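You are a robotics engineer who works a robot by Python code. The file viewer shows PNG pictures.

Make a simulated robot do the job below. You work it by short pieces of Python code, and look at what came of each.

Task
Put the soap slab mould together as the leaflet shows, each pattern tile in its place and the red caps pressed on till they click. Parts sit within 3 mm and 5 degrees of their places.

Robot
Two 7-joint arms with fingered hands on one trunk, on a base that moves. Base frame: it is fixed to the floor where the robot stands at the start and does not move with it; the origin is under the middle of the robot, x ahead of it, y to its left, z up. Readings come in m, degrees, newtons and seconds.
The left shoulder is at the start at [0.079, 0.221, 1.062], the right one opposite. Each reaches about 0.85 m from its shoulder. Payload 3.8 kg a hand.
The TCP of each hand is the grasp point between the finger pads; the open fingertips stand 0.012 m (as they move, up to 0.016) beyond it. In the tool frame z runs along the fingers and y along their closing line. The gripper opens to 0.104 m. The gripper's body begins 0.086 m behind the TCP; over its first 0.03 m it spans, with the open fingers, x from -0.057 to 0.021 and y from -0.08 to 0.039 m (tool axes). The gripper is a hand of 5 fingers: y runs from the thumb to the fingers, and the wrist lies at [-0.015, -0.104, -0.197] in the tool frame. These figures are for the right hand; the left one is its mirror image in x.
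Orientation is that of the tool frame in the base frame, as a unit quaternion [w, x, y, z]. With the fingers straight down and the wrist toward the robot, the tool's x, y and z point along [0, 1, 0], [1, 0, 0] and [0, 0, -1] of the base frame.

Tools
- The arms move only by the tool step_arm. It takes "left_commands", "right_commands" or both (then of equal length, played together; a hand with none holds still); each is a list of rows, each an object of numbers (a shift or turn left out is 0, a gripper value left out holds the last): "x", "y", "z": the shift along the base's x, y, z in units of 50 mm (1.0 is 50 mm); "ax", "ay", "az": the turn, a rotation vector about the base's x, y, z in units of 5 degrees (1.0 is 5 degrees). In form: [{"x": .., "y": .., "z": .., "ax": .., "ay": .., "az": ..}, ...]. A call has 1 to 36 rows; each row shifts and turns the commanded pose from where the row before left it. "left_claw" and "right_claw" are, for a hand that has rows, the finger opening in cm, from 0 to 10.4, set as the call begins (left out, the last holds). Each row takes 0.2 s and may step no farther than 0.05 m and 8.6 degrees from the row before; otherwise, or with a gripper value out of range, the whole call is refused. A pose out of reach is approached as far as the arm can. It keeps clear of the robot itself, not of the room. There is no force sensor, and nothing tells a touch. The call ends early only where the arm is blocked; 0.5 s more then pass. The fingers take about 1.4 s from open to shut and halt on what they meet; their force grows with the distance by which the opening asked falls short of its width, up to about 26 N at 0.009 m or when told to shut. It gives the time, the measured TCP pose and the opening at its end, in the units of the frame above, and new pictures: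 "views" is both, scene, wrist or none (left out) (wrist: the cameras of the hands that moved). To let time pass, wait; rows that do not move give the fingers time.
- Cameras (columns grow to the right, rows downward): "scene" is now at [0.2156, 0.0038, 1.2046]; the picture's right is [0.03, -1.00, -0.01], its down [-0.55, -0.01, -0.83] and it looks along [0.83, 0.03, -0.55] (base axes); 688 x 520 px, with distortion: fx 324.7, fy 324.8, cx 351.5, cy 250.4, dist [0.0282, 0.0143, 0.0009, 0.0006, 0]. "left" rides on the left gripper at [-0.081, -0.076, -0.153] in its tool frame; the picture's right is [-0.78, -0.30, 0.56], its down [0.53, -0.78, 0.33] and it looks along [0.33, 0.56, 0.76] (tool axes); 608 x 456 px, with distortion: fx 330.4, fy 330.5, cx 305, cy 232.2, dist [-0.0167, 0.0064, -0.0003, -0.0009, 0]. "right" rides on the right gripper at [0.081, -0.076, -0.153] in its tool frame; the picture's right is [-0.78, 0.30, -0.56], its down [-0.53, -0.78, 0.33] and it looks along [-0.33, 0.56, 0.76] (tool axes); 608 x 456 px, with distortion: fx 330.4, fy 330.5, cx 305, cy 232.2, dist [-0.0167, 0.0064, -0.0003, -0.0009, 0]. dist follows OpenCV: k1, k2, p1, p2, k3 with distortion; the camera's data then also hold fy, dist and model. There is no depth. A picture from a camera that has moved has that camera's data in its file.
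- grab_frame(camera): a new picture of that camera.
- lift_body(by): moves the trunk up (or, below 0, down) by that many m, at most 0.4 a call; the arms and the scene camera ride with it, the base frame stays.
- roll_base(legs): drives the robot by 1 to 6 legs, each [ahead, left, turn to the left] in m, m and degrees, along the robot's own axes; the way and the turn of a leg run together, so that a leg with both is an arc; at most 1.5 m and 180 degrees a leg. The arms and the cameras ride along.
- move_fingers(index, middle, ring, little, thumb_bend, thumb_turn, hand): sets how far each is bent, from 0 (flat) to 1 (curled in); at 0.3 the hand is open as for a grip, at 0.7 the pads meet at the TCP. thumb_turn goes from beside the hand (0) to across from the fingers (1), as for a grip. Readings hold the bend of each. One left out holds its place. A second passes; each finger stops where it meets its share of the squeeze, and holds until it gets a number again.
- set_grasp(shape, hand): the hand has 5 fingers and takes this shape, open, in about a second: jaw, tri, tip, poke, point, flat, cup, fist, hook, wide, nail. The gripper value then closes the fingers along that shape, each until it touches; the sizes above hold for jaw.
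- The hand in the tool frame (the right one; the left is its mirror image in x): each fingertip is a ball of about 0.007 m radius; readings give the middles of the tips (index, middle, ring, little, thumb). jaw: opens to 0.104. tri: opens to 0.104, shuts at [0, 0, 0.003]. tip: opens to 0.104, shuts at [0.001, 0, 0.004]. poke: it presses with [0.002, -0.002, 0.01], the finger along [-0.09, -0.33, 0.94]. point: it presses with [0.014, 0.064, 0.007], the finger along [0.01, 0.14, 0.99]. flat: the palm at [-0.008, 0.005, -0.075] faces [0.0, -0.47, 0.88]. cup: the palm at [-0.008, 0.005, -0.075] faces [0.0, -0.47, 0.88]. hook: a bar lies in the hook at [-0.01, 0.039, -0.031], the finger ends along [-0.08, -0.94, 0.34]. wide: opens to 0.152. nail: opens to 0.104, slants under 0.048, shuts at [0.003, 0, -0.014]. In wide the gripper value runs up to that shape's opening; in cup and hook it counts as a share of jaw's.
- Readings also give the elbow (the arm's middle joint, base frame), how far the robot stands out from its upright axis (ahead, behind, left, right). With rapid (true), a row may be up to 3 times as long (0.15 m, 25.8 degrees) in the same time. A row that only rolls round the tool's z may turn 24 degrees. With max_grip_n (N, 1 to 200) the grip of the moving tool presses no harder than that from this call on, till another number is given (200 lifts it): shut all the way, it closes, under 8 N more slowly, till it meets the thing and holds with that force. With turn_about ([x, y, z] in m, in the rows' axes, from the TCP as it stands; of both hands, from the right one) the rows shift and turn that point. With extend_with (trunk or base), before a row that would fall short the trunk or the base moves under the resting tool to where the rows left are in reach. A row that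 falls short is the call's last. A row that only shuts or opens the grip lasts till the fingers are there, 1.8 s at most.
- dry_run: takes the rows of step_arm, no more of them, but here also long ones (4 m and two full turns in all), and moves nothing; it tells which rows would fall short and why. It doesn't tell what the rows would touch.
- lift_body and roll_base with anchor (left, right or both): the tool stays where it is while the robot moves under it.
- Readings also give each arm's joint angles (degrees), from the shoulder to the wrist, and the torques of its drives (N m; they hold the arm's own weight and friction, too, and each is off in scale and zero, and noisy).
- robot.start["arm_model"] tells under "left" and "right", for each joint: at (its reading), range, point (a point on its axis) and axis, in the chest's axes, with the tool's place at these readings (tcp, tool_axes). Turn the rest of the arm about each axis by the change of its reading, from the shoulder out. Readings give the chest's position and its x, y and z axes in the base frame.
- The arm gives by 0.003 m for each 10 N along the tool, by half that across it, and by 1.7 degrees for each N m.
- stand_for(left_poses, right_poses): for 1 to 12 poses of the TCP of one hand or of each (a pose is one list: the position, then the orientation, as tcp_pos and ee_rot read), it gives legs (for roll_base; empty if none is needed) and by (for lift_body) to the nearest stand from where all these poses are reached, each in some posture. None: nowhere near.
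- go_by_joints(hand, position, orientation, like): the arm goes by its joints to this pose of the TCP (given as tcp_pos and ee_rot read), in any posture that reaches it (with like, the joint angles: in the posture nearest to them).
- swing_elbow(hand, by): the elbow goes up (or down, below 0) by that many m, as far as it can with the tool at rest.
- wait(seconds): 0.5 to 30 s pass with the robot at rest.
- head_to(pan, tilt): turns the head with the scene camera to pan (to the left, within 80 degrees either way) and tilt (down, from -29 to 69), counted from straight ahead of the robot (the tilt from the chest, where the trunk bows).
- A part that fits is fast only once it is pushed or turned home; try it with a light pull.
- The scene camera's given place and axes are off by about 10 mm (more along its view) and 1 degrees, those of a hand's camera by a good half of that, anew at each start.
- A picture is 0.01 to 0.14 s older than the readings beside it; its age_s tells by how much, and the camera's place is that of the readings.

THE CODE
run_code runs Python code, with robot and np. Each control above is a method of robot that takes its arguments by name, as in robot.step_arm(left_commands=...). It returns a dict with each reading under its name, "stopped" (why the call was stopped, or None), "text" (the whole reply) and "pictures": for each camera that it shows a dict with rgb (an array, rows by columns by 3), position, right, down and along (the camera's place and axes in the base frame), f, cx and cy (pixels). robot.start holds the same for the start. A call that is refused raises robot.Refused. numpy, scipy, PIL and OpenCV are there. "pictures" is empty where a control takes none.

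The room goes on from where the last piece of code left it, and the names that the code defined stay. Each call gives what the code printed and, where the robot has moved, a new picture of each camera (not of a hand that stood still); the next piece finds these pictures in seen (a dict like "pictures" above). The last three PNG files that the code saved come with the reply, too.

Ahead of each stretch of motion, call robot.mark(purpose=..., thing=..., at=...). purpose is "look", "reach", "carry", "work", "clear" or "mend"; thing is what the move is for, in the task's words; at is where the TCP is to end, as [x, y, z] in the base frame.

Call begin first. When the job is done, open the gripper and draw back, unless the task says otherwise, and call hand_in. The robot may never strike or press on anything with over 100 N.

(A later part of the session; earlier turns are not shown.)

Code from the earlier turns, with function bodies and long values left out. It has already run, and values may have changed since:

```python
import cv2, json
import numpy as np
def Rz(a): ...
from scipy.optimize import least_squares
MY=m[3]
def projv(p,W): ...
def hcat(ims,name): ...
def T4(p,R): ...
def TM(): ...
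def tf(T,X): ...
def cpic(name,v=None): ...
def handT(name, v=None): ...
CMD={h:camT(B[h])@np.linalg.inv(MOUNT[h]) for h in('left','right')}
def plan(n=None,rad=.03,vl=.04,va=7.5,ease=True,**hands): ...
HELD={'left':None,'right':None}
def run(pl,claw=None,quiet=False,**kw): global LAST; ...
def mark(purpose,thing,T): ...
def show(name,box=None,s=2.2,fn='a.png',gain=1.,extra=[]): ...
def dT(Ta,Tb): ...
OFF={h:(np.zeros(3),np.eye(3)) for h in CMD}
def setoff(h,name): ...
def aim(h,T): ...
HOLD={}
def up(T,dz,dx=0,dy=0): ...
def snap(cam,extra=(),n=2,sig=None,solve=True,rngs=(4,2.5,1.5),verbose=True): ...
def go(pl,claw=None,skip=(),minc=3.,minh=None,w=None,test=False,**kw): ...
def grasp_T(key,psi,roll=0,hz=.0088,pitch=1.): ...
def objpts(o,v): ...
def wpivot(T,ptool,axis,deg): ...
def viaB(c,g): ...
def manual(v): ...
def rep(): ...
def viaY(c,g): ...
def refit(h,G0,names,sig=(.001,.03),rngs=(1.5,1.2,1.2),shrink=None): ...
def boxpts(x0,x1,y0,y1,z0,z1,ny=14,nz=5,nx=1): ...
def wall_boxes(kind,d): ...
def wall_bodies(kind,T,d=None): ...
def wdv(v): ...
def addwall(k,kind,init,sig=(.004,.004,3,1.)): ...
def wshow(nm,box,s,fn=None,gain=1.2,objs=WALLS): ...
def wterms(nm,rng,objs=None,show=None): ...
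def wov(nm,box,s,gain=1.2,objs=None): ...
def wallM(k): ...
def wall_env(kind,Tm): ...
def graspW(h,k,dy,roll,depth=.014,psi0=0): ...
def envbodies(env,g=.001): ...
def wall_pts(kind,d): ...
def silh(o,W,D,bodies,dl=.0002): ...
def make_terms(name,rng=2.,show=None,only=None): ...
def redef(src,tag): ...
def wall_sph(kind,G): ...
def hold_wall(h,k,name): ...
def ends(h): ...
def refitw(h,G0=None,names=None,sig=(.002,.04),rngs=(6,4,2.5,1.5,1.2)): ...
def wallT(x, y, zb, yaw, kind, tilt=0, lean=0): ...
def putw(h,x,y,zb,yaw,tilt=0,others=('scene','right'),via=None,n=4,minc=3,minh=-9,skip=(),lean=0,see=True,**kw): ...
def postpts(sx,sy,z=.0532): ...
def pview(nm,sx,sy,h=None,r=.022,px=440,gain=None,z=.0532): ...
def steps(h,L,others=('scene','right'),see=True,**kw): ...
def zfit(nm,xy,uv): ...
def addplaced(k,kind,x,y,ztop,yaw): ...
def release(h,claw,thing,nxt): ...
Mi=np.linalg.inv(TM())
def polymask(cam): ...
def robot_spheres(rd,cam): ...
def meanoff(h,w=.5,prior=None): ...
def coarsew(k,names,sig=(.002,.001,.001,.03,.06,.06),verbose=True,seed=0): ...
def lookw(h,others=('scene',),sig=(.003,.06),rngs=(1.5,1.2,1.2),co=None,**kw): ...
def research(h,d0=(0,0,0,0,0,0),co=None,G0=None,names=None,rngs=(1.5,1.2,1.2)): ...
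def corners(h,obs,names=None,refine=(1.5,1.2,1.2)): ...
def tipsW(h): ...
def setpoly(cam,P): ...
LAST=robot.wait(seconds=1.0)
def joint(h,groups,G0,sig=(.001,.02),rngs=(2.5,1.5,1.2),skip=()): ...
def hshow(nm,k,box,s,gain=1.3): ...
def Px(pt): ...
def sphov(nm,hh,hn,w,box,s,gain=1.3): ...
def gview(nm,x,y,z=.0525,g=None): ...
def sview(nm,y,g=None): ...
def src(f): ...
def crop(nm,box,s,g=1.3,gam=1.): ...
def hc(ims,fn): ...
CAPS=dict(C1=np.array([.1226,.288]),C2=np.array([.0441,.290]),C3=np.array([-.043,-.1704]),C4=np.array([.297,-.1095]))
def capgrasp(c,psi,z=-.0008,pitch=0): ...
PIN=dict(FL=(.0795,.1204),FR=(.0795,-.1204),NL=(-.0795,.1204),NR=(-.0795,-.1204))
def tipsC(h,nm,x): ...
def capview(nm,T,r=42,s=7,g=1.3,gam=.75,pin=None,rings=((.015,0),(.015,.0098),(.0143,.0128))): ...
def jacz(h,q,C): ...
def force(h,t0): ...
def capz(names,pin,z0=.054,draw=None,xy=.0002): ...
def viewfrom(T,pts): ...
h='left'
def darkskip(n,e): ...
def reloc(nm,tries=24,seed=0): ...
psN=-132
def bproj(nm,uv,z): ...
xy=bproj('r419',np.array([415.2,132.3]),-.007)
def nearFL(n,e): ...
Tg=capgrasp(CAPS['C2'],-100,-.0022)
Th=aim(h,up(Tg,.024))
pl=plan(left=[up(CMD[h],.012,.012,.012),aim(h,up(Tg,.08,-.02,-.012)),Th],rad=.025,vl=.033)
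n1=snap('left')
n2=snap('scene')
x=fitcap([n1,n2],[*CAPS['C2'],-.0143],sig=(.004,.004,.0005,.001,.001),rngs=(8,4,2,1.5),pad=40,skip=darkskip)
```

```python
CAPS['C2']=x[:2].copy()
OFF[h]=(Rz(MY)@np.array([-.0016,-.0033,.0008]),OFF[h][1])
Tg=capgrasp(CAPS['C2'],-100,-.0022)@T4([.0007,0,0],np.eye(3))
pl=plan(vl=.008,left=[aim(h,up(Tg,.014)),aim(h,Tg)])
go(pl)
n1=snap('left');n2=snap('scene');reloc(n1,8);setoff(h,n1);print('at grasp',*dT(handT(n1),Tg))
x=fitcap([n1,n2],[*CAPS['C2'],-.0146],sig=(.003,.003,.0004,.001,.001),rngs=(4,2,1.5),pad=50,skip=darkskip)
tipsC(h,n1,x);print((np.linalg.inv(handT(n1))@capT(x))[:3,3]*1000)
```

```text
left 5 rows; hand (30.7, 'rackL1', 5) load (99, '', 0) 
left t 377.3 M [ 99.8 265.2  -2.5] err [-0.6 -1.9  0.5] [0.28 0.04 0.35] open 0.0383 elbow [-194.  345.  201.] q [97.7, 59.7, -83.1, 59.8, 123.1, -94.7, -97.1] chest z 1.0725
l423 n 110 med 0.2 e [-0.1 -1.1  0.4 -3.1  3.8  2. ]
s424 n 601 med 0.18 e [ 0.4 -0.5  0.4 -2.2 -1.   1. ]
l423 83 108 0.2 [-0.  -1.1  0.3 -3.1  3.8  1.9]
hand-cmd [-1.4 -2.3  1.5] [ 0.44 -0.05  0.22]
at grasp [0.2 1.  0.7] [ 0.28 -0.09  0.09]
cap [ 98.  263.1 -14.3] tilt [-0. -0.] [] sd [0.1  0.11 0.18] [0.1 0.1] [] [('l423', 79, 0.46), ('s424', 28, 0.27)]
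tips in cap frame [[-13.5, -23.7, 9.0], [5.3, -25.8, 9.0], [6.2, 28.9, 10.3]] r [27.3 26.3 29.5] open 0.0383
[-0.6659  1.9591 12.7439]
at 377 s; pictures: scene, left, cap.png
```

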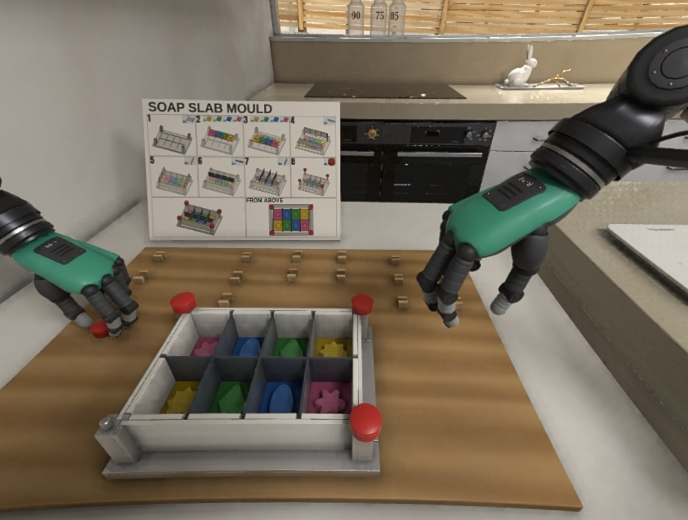

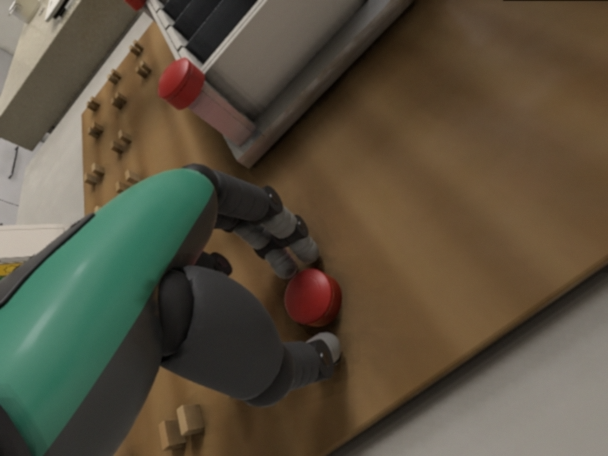

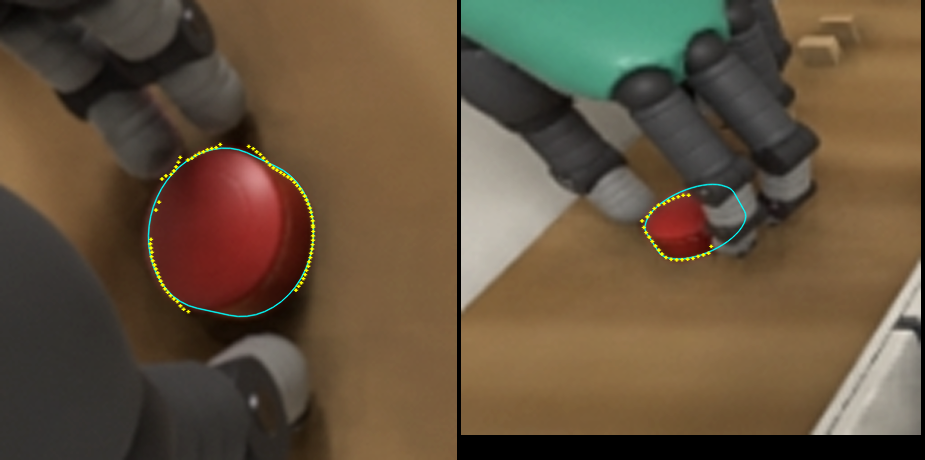

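```python
run({h:[up(CMD[h],-.0008,-.0001,-.0009)]},{h:2.4},max_grip_n=26)
run({h:[CMD[h].copy()]})
n1=snap('left');n2=snap('scene');reloc(n1,5);setoff(h,n1)
x=fitcap([n1,n2],[*x[:2],-.0145],sig=(.003,.003,.0004,.001,.001),rngs=(4,2,1.5),pad=40,skip=darkskip,draw='a.png')
tipsC(h,n1,x);hold_cap(h,n1,x);print(HOLD[h]['G'][:3,3]*1000,LAST['left_fingertips'])
Gpick=HOLD[h]['G'].copy();npick=n1
```

```text
left t 378.0 M [ 99.3 263.8  -4.1] err [-1.  -2.4 -0.3] [0.28 0.04 0.35] open 0.0278 elbow [-197.  343.  200.] q [97.6, 59.6, -83.0, 59.9, 123.1, -94.6, -97.0] chest z 1.0725
left t 378.7 M [ 99.2 263.8  -4.1] err [-1.1 -2.4 -0.3] [0.28 0.04 0.35] open 0.0269 elbow [-197.  343.  200.] q [97.6, 59.6, -83.0, 59.9, 123.1, -94.6, -97.0] chest z 1.0725
l425 n 110 med 0.19 e [ 0.3 -0.9  0.3 -2.4  2.3  1.6]
s426 n 602 med 0.18 e [ 0.5 -0.5  0.4 -2.1 -1.1  1. ]
l425 87 108 0.19 [ 0.3 -0.9  0.3 -2.4  2.4  1.6]
hand-cmd [-1.1 -2.1  2. ] [ 0.5  -0.    0.21]
cap [ 97.7 262.2 -14. ] tilt [-0. -0.] [] sd [0.09 0.11 0.17] [0.1 0.1] [] [('l425', 95, 0.41), ('s426', 26, 0.26)]
tips in cap frame [[-9.5, -17.0, 8.5], [7.1, -16.9, 8.0], [3.5, 20.3, 10.3]] r [19.5 18.3 20.6] open 0.0269
[-1.1719  2.2178 12.224 ] [[-0.0076, 0.0206, 0.0036], [0.0087, 0.0176, 0.0041], [0.025, -0.0065, -0.0606], [0.0355, -0.0066, -0.0663], [-0.0012, -0.0184, 0.002]]
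at 379 s; pictures: scene, left, a.png
```

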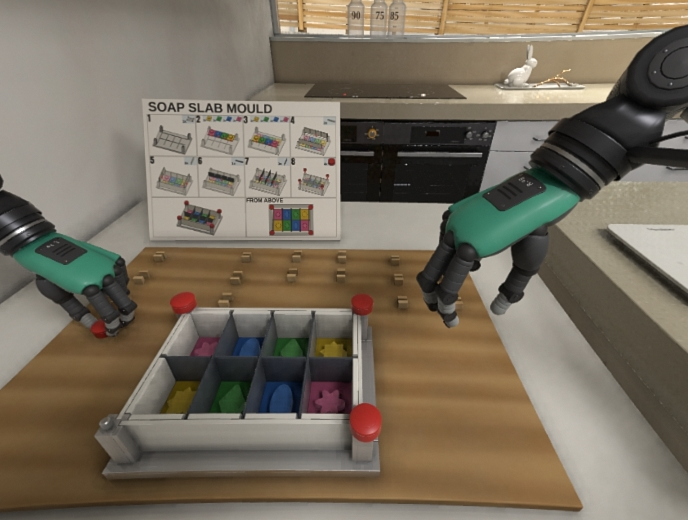

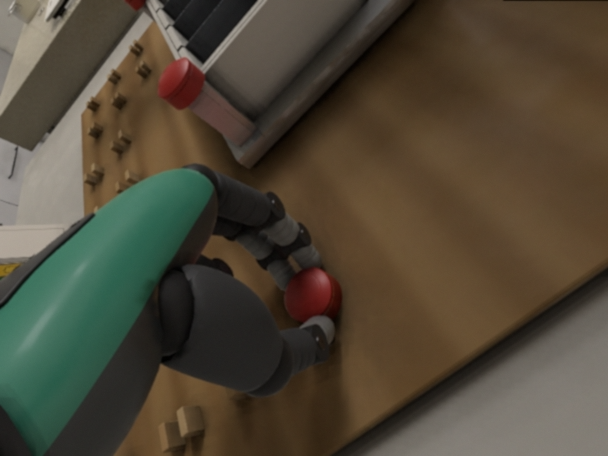

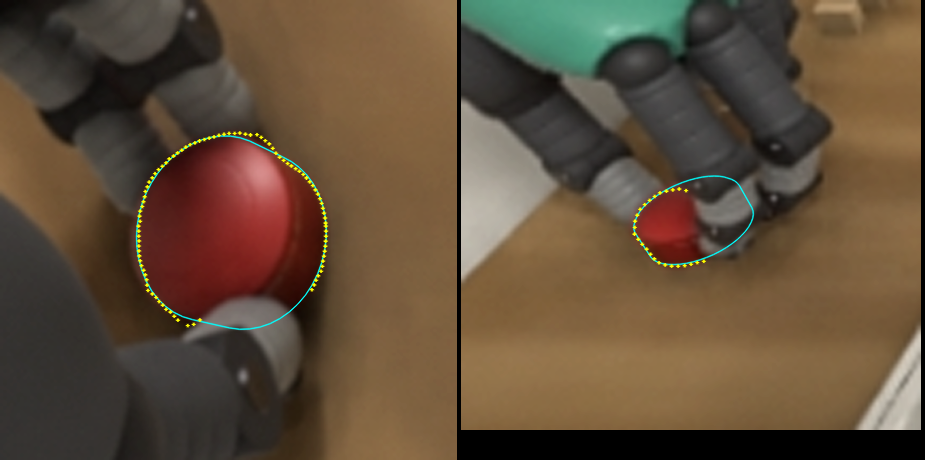

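```python
mark('carry','fourth red cap',caphand(h,*PIN['NL'],.0532,psN))
run({h:[up(CMD[h],.003),up(CMD[h],.007),up(CMD[h],.012)]})
x=lookc(h,('scene',),sig=(.002,.002,.0015,.05,.05),rngs=(6,4,2,1.5))
print(HOLD[h]['G'][:3,3]*1000,LAST['left_fingertips'])
hc([crop(npick,(260,240,360,350),6,1.5,.8),crop(HOLD[h]['names'][0],(260,240,360,350),6,1.5,.8)],'a.png')
```

```text
left t 379.8 M [ 99.  263.2   8.5] err [-1.3 -3.   0.3] [0.28 0.04 0.35] open 0.0261 elbow [-200.  341.  205.] q [98.5, 59.9, -82.4, 60.2, 122.9, -95.8, -96.1] chest z 1.0725
l427 n 135 med 0.19 e [ 0.3 -1.2 -0.1 -2.5  3.6  1.2]
s428 n 599 med 0.18 e [ 0.5 -0.5  0.3 -2.2 -1.   1.1]
cap [ 96.8 263.5  -2.8] tilt [-0.1 -3.2] [] sd [0.16 0.15 0.17] [1.2 1.2] [] [('l427', 88, 0.28), ('s428', 27, 0.25)]
  slip [0.3 0.8 0.1] [-0.  -3.1] from pin 
hand-cmd [-2.2 -1.6  1.2] [ 0.44 -0.06  0.2 ]
tips in cap frame [[-9.3, -18.4, 8.8], [6.7, -19.2, 7.8], [5.4, 21.0, 8.8]] r [20.6 20.3 21.7] open 0.0261
  hand z 9.4
[-1.0392  1.4321 12.161 ] [[-0.0075, 0.0212, 0.0038], [0.0084, 0.0192, 0.0039], [0.0246, -0.0056, -0.0636], [0.0371, -0.006, -0.0685], [0.0002, -0.0202, 0.0032]]
at 380 s; pictures: scene, left, cap.png, a.png
```

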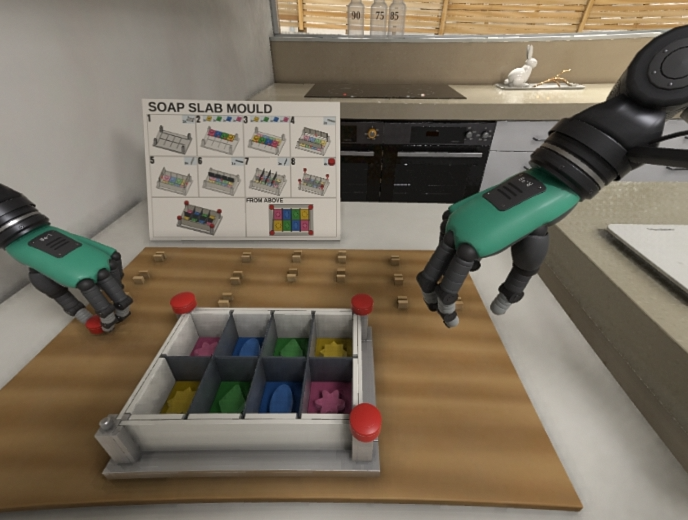

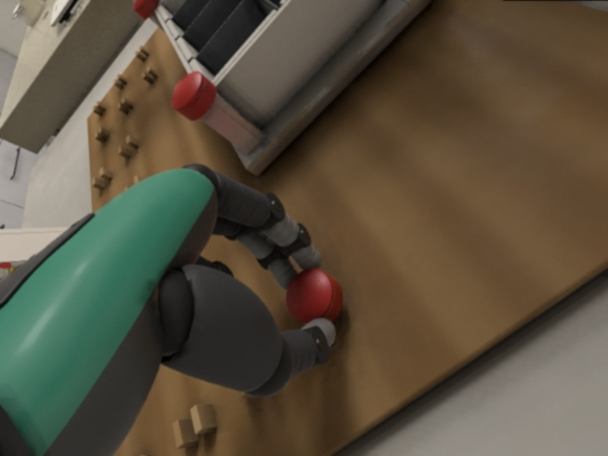

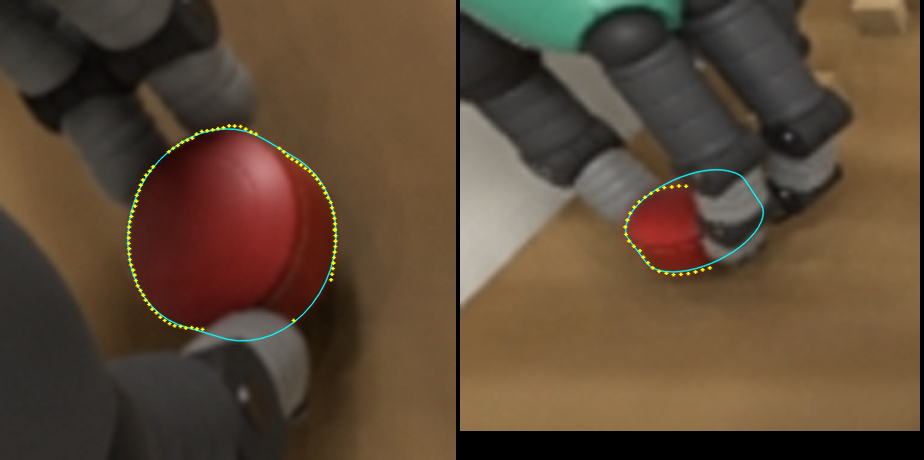

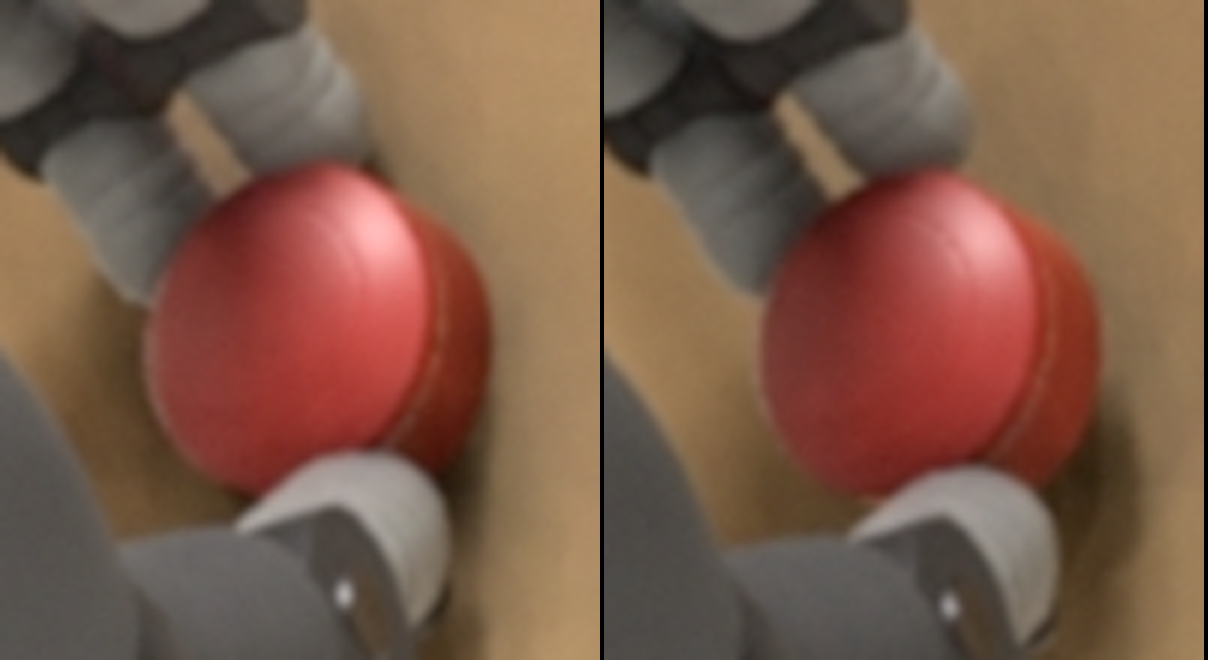

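```python
ims=[]
for i in range(4):
    r=robot.grab_frame(camera='left');im=r['pictures']['left']['rgb'][240:350,260:360].astype(np.float32)
    ims.append(cv2.resize(255*np.clip(im*1.5/255,0,1)**.8,None,fx=3.7,fy=3.7,interpolation=cv2.INTER_CUBIC).clip(0,255).astype(np.uint8));print(r.get('time'),r.get('left_opening'),r.get('left_fingertips'))
hc(ims,'a.png')
```

```text
None None None
None None None
None None None
None None None
at 380 s; pictures: a.png
```

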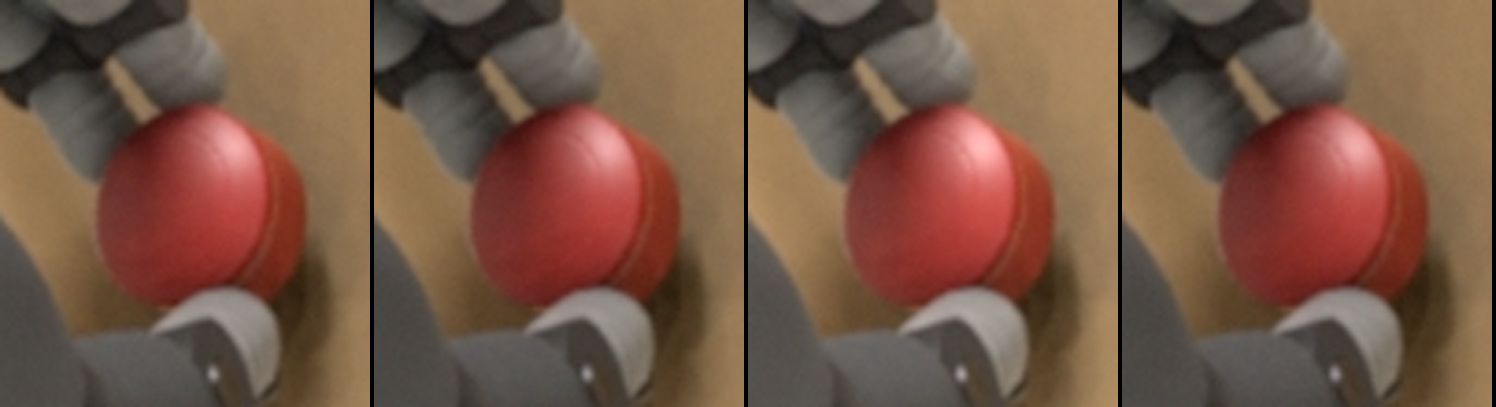

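```python
Gs=HOLD[h]['G'].copy()
OFF[h]=(Rz(MY)@np.array([-.0013,-.0015,0.0012]),np.eye(3))
A_=aim(h,caphand(h,-.012,.215,.03,-117,lev=0))
pl=plan(left=[A_],vl=.02,va=4)
go(pl)
x=lookc(h,('scene',),sig=(.002,.002,.0015,.05,.05),rngs=(6,4,2,1.5))
print(HOLD[h]['G'][:3,3]*1000,LAST['left_fingertips'])
hc([crop('l427',(260,240,360,350),6,1.5,.8),crop(HOLD[h]['names'][0],(260,240,360,350),6,1.5,.8)],'a.png')
```

```text
left 8 rows; hand (38.3, 'rackL1', 1) load (36.9, 'rackL1', 1) 
left t 381.9 M [ -9.5 214.9  41.9] err [-0.4 -2.4  1. ] [ 0.34 -0.05  0.07] open 0.0252 elbow [-271.  387.  211.] q [100.7, 75.7, -81.9, 94.2, 126.3, -98.1, -92.8] chest z 1.0716
l429 n 161 med 0.35 e [ 1.8 -0.4 -0.4  1.6  1.2 -1.2]
s430 n 598 med 0.18 e [ 0.3 -0.5  0.2 -2.3 -0.8  0.9]
cap [-11.7 214.5  28.7] tilt [-3.1 -3.2] [] sd [0.13 0.22 0.18] [1.4 1. ] [] [('l429', 103, 0.21), ('s430', 18, 0.19)]
  slip [ 0.2 -0.7 -0.7] [-2.1 -0.2] from pin 
hand-cmd [-1.2 -1.4  0.5] [ 0.33 -0.09  0.08]
tips in cap frame [[-14.4, -14.5, 9.0], [0.6, -19.9, 7.7], [11.2, 18.8, 10.2]] r [20.5 19.9 21.9] open 0.0252
  hand z 41.5
[-0.5312  1.9739 12.8122] [[-0.0075, 0.0212, 0.0038], [0.0084, 0.0192, 0.0039], [0.0247, -0.0058, -0.0624], [0.0352, -0.0068, -0.0678], [0.0002, -0.0202, 0.0032]]
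at 382 s; pictures: scene, left, cap.png, a.png
```

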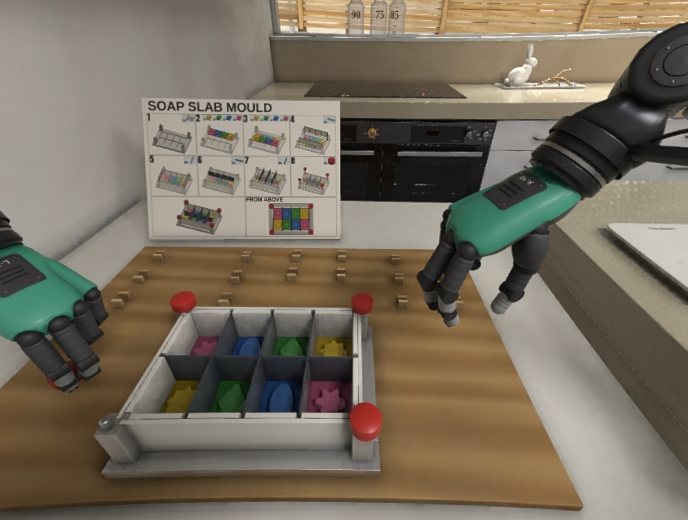

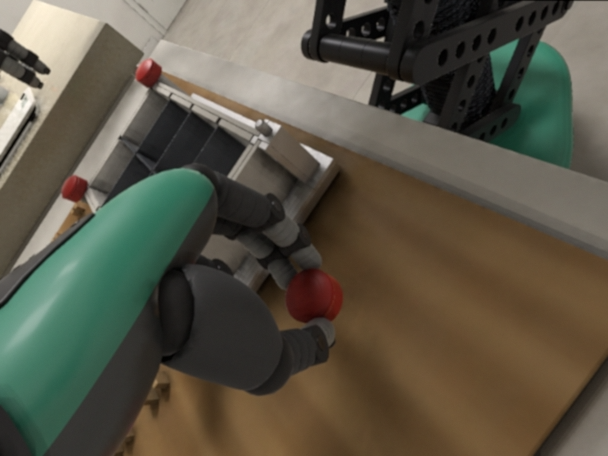

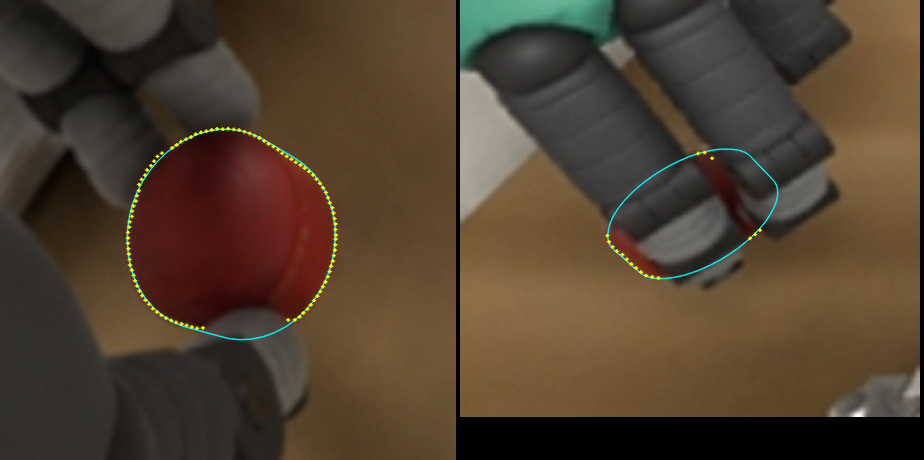

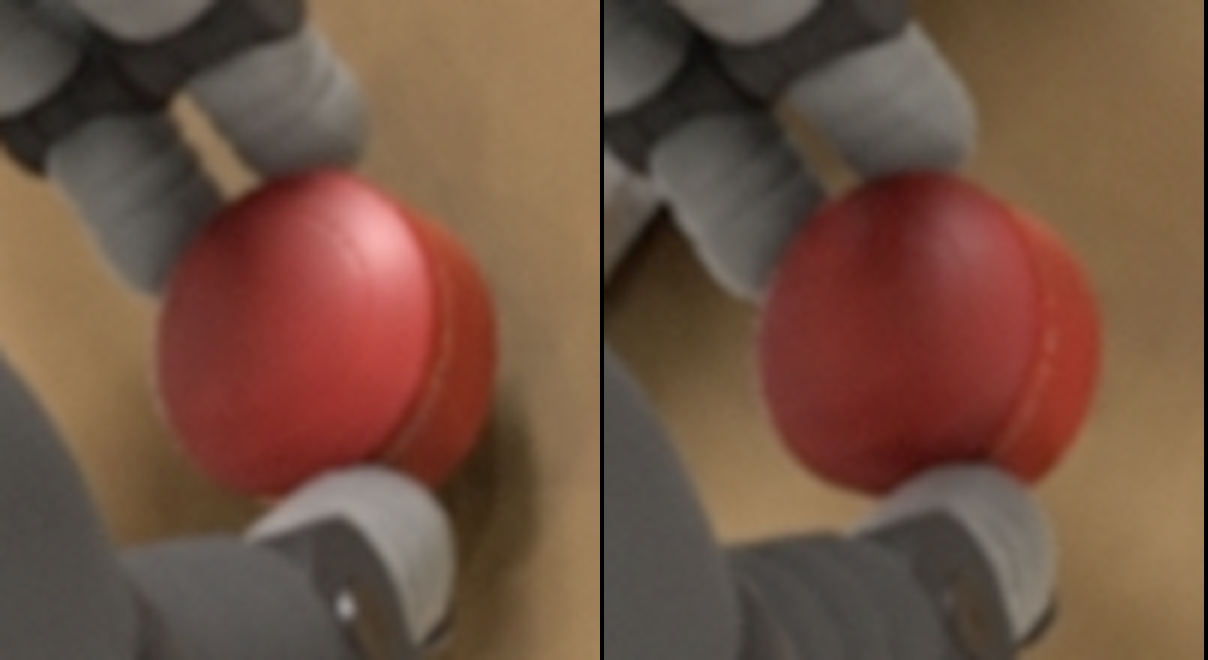

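```python
OFF[h]=(Rz(MY)@np.array([-.0013,-.0008,0.001]),np.eye(3))
B_=aim(h,caphand(h,-.045,.175,.086,-126,lev=0))
C_=aim(h,caphand(h,*PIN['NL'],.088,psN,lev=0))
D_=aim(h,caphand(h,*PIN['NL'],.072,psN,lev=0))
pl=plan(left=[B_,C_,D_],rad=.02,vl=.02,va=4)
go(pl)
nn=[snap('left'),snap('scene'),snap('right')];reloc(nn[0],16);setoff(h,nn[0])
x0=capx(handT(nn[0])@HOLD[h]['G'])
x=fitcap(nn,x0,sig=(.002,.002,.0015,.04,.04),rngs=(6,4,2,1.5),pad=34,skip=darkskip)
tipsC(h,nn[0],x);print((np.linalg.inv(handT(nn[0]))@capT(x))[:3,3]*1000,(x[:2]-PIN['NL'])*1000,LAST['left_fingertips'])
hcat([show(nn[0],(100,200,450,456),3,None,1.4)],'b.png')
hc([crop('l397',(260,240,360,350),6,1.5,.8),crop(nn[0],(260,240,360,350),6,1.5,.8)],'a.png')
```

```text
left 10 rows; hand (10.5, 'pinNL', 10) load (8.0, 'pinNL', 10) 
left t 384.5 M [-77.8 120.8  84. ] err [-1.3 -1.5  0.2] [ 0.11 -0.03 -0.11] open 0.0252 elbow [-259.  382.  220.] q [101.7, 73.4, -77.0, 113.0, 131.3, -98.7, -84.3] chest z 1.0749
l431 n 72 med 0.18 e [ 1.4 -1.8 -0.6  0.9  0.4  0.2]
s432 n 569 med 0.19 e [ 0.4 -0.9  0.5 -3.1 -1.1  0.6]
r433 n 342 med 0.15 e [-0.3 -1.   0.4  1.4 -0.5 -0.4]
l431 60 73 0.18 [ 1.4 -1.8 -0.6  1.   0.5  0.6]
hand-cmd [-1.2 -0.6 -0. ] [-0.02 -0.09 -0.15]
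cap [-79.4 121.2  71.1] tilt [-1.9 -2.5] [] sd [0.16 0.2  0.2 ] [1.1 1.2] [] [('l431', 97, 0.28), ('s432', 0, 0), ('r433', 22, 0.34)]
tips in cap frame [[-17.6, -10.5, 9.3], [-4.5, -19.7, 8.4], [15.9, 15.0, 9.3]] r [20.5 20.2 21.9] open 0.0252
[-1.0462  1.547  12.7055] [0.0706 0.8134] [[-0.0075, 0.0212, 0.0038], [0.0084, 0.0192, 0.0039], [0.0247, -0.0058, -0.0624], [0.0363, -0.007, -0.0667], [0.0002, -0.0202, 0.0032]]
at 384 s; pictures: scene, left, cap.png, b.png, a.png
```

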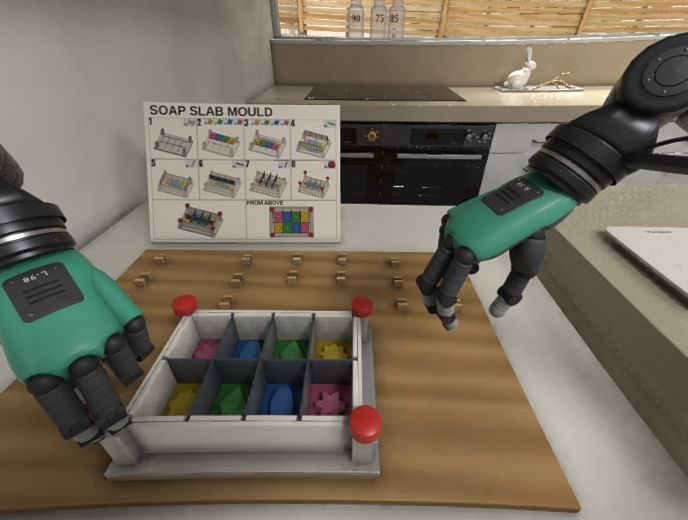

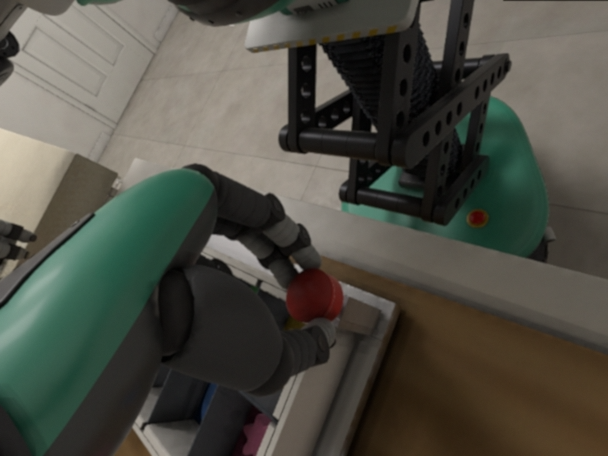

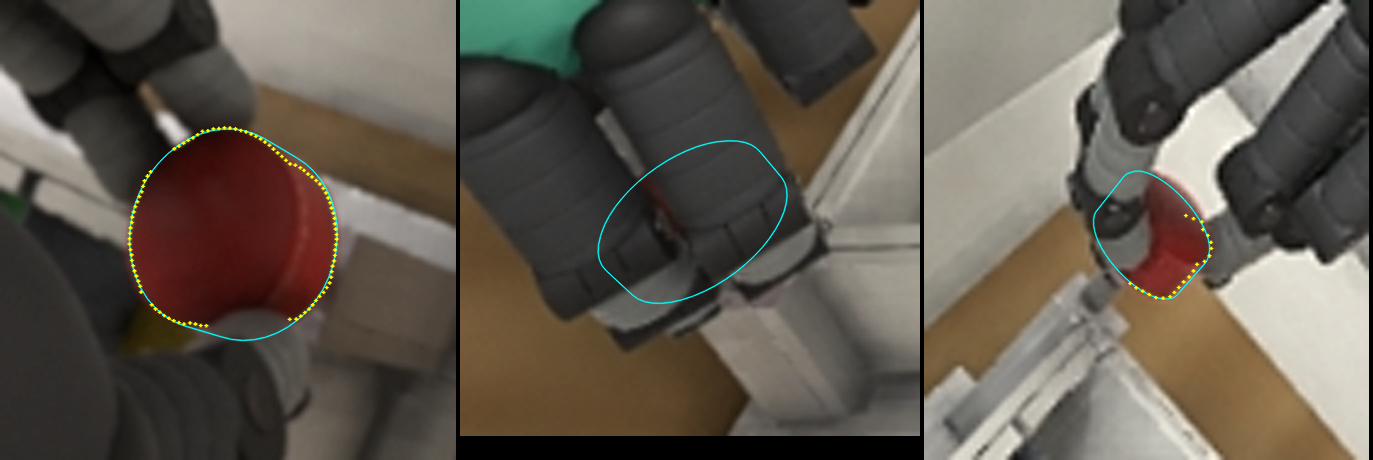

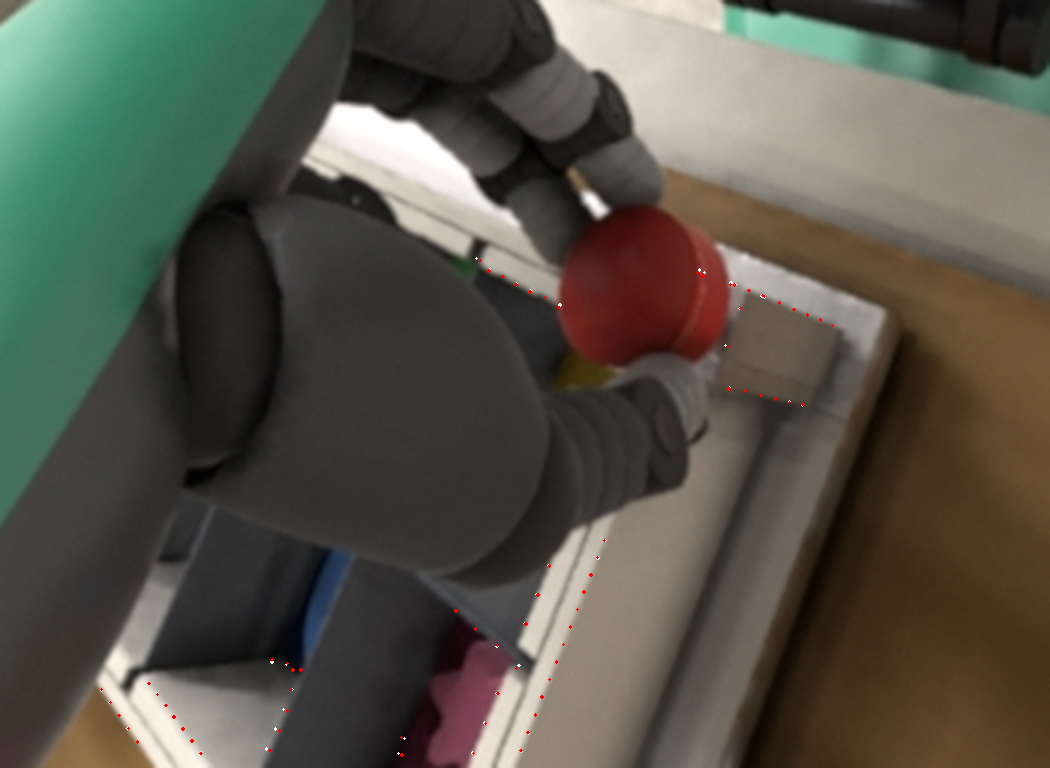

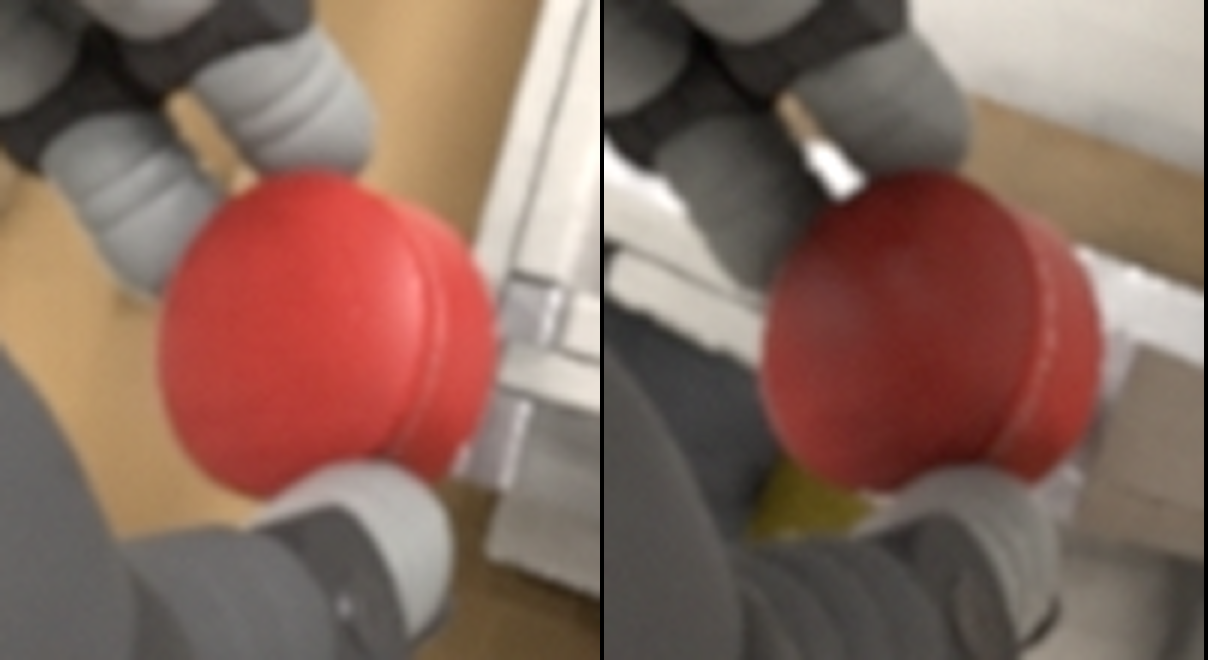

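```python
hold_cap(h,nn[0],x)
OFF[h]=(Rz(MY)@np.array([-.0012,-.0009,0.0002]),OFF[h][1])
putc(h,'NL',.0652,psN,lev=.55,see=False)
def lookN():
    global nn,x
    nn=[snap('left'),snap('scene'),snap('right')];reloc(nn[0],16);setoff(h,nn[0])
    x0=capx(handT(nn[0])@HOLD[h]['G'])
    x=fitcap(nn,x0,sig=(.001,.001,.0012,.025,.025),rngs=(5,3,2,1.5),pad=34,skip=darkskip)
    tipsC(h,nn[0],x);print('in hand',((np.linalg.inv(handT(nn[0]))@capT(x))[:3,3]*1000).round(1),'from pin',((x[:2]-PIN['NL'])*1000).round(1),'hand z',round((Mi@handT(nn[0]))[2,3]*1000,1))
lookN()
hcat([show(nn[0],(200,220,420,456),3,None,1.4)],'b.png')
```

```text
left 3 rows; hand (6.5, 'pinNL', 3) load (2.0, 'pinNL', 3) 
left t 385.6 M [-76.8 119.7  78.4] err [-0.6 -1.8  0.8] [ 0.03 -0.18 -0.16] open 0.0262 elbow [-254.  378.  220.] q [101.2, 72.4, -77.5, 112.4, 130.7, -99.1, -83.3] chest z 1.0749
l434 n 59 med 0.34 e [ 2.3 -1.8 -3.4 -1.1 -1.9 -0.9]
s435 n 556 med 0.18 e [ 0.4 -0.8  0.5 -3.  -1.   0.6]
r436 n 338 med 0.15 e [-0.1 -0.9  0.3  1.7 -1.  -0.5]
l434 46 52 0.22 [ 2.2 -0.9  0.1  0.7  1.8  0.7]
hand-cmd [-0.8  0.1  1. ] [ 0.21 -0.12 -0.14]
cap [-79.  121.2  65.7] tilt [-0.9 -0.2] [] sd [0.14 0.16 0.18] [0.9 1. ] [] [('l434', 95, 0.27), ('s435', 2, 0.36), ('r436', 23, 0.38)]
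tips in cap frame [[-18.0, -10.8, 10.0], [-4.8, -18.6, 8.0], [15.6, 15.2, 9.9]] r [21.  19.2 21.8] open 0.0262
in hand [-0.8  1.7 12.9] from pin [0.5 0.8] hand z 78.6
at 386 s; pictures: scene, left, cap.png, b.png
```

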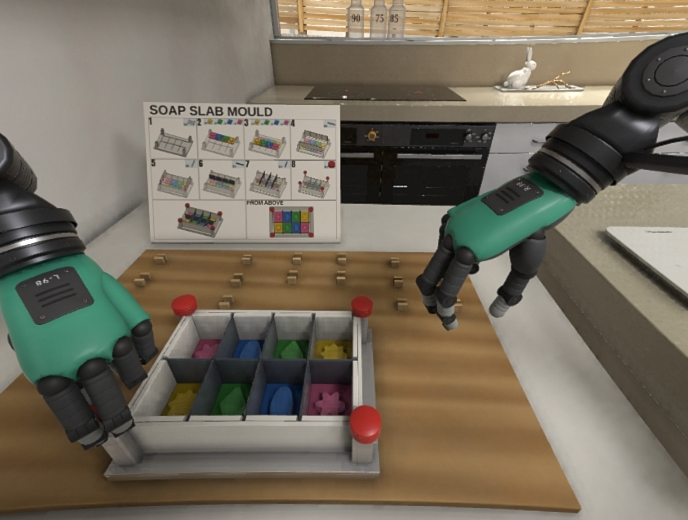

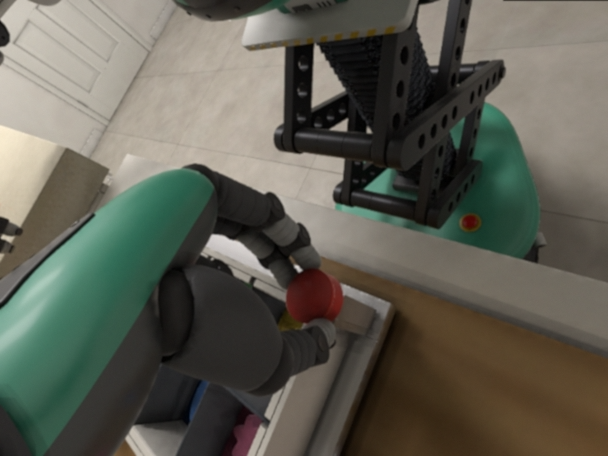

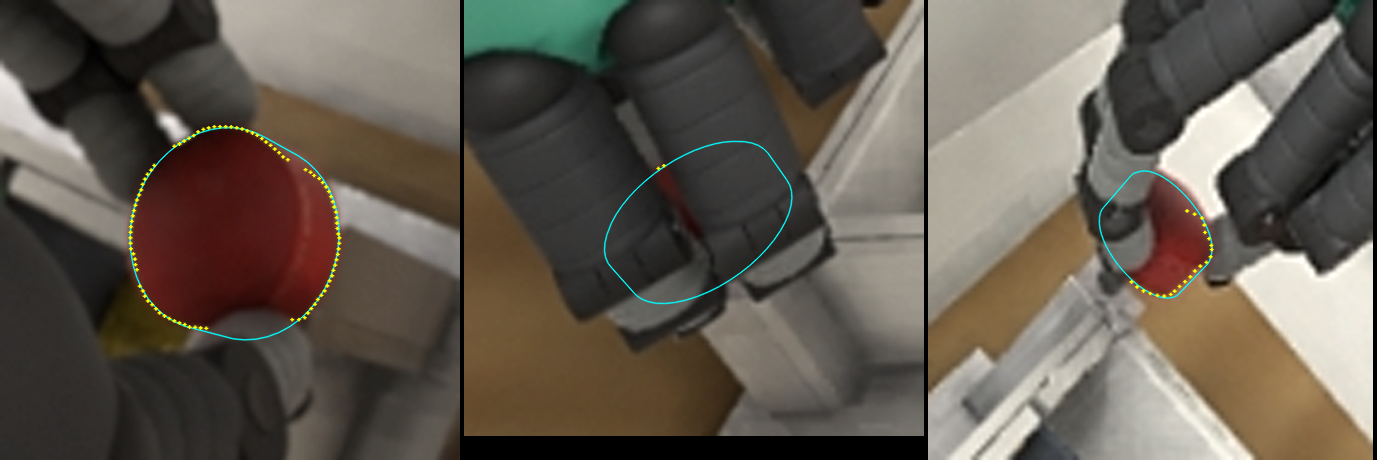

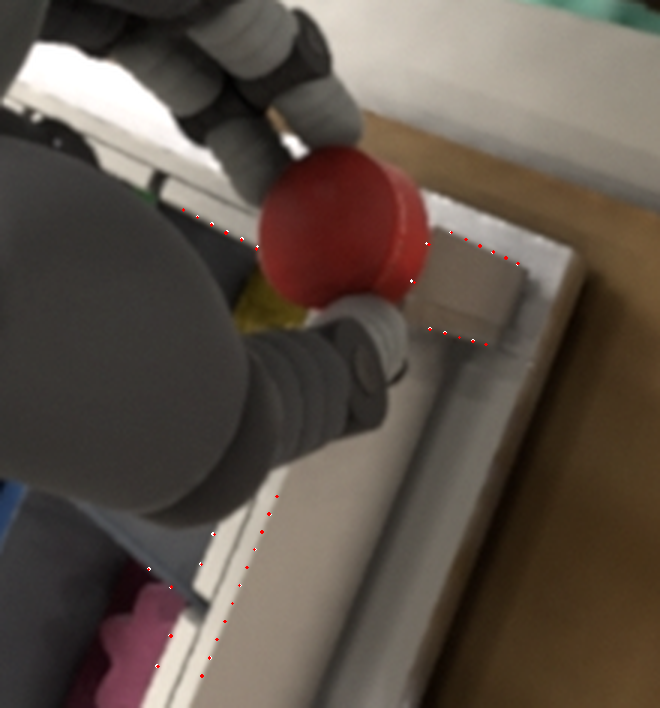

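```python
hold_cap(h,nn[0],x)
tqF=np.array(LAST[h+'_joint torques'])
stepc(h,[(-.5,-.5,-1.8),(0,0,-1.8),(0,0,-1.8),(0,0,-1.8)],'NL',see=False)
force(h,tqF);lookN()
```

```text
left t 386.9 M [-77.1 118.9  70.5] err [-0.4 -2.1  0.1] [ 0.11 -0.32 -0.17] open 0.0255 elbow [-253.  375.  217.] q [100.4, 72.5, -77.8, 112.9, 130.0, -98.3, -83.7] chest z 1.0749
  force of hand [-0.6  1.4 -0.1]
l437 n 44 med 0.18 e [1.8 0.3 0.2 0.2 2.4 1.8]
s438 n 548 med 0.2 e [ 0.4 -0.9  0.6 -3.2 -0.9  0.7]
r439 n 331 med 0.16 e [-0.2 -1.   0.4  1.5 -0.6 -0.5]
l437 36 44 0.19 [1.9 0.4 0.2 0.3 2.2 2. ]
hand-cmd [-1.2 -1.   0.8] [ 0.23 -0.19 -0.09]
cap [-79.9 120.   58.9] tilt [-1.5 -0.8] [] sd [0.14 0.15 0.17] [0.9 1. ] [] [('l437', 96, 0.24), ('s438', 2, 0.12), ('r439', 22, 0.42)]
tips in cap frame [[-19.6, -9.7, 8.1], [-4.8, -19.1, 7.4], [15.6, 14.8, 9.5]] r [21.9 19.6 21.5] open 0.0255
in hand [-1.   1.3 12.5] from pin [-0.4 -0.4] hand z 71.3
at 387 s; pictures: scene, left, cap.png
```

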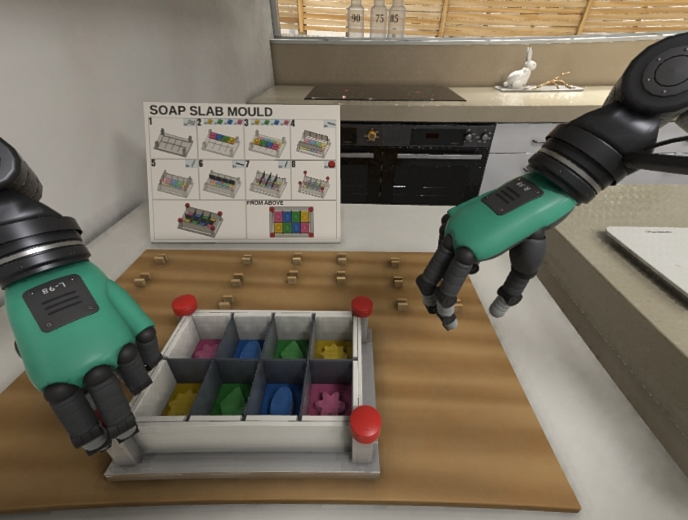

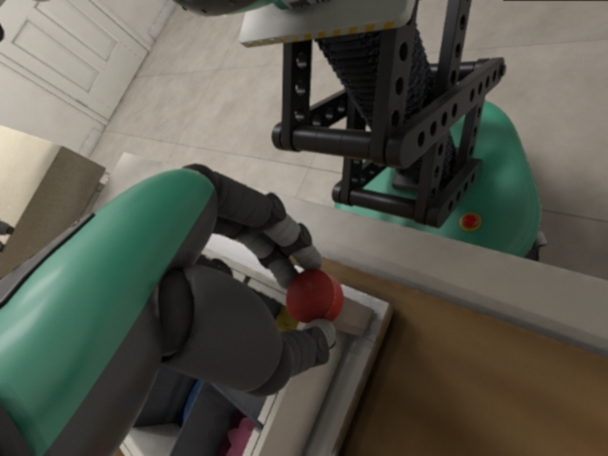

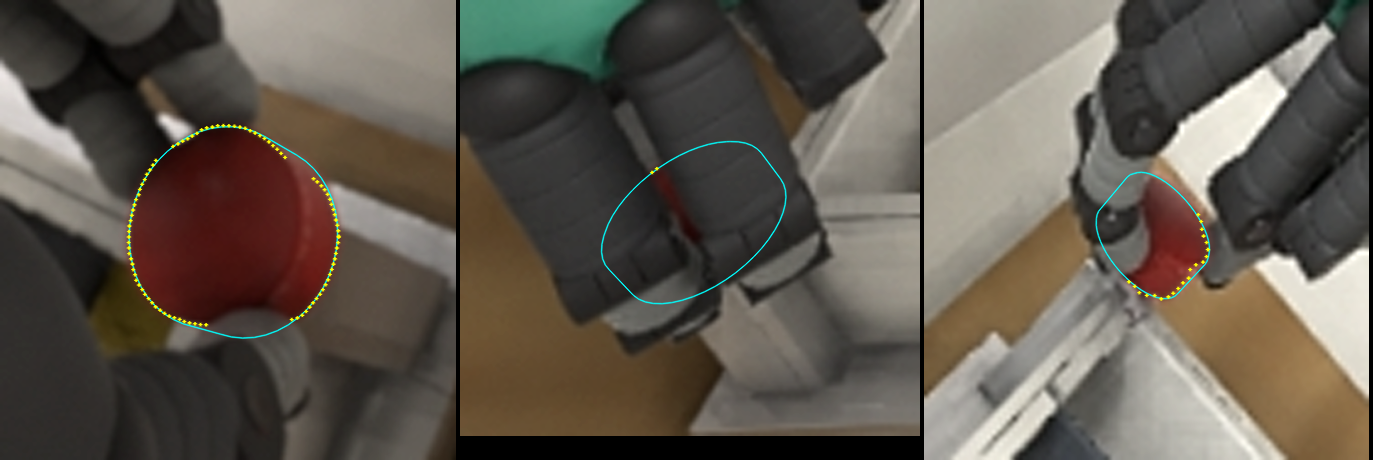

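```python
hold_cap(h,nn[0],x)
stepc(h,[(.2,.2,-1.7),(0,0,-1.7),(0,0,-1.7)],'NL',see=False)
force(h,tqF);lookN();capz([nn[0],nn[2]],'NL',z0=.055);ncatch=list(nn)
```

```text
left t 387.9 M [-77.1 120.4  66.7] err [-0.6 -0.8  1.4] [ 0.03 -0.18 -0.16] open 0.0256 elbow [-253.  377.  214.] q [99.9, 72.6, -78.0, 112.8, 129.5, -98.0, -84.2] chest z 1.075
  force of hand [ 0.2  2.  -1. ]
l440 n 44 med 0.37 e [ 1.5 -1.3 -1.8  0.9 -0.8  1. ]
s441 n 542 med 0.19 e [ 0.4 -0.9  0.6 -3.2 -1.   0.7]
r442 n 332 med 0.14 e [-0.3 -1.   0.3  1.4 -0.7 -0.2]
l440 31 41 0.2 [ 1.4 -0.6  1.   2.3  2.2  2.5]
hand-cmd [-1.1 -0.   1.7] [ 0.2  -0.21 -0.26]
cap [-79.5 120.9  54.8] tilt [-1.5 -1.2] [] sd [0.14 0.13 0.16] [0.8 1. ] [] [('l440', 99, 0.21), ('s441', 3, 0.25), ('r442', 22, 0.33)]
tips in cap frame [[-18.1, -8.5, 9.5], [-3.7, -19.3, 6.9], [15.7, 15.0, 9.2]] r [20.  19.7 21.7] open 0.0256
in hand [-0.8  1.5 12.3] from pin [0.  0.5] hand z 67.0
cap [-79.6 120.7  54.4] tilt [-0.1 -0. ] [] sd [0.06 0.16 0.24] [0.2 0.2] [] [('l440', 97, 0.31)]
cap [-79.6 120.4  54.9] tilt [ 0. -0.] [] sd [0.18 0.2  0.27] [0.2 0.2] [] [('r442', 21, 0.35)]
at 388 s; pictures: scene, left, cap.png
```

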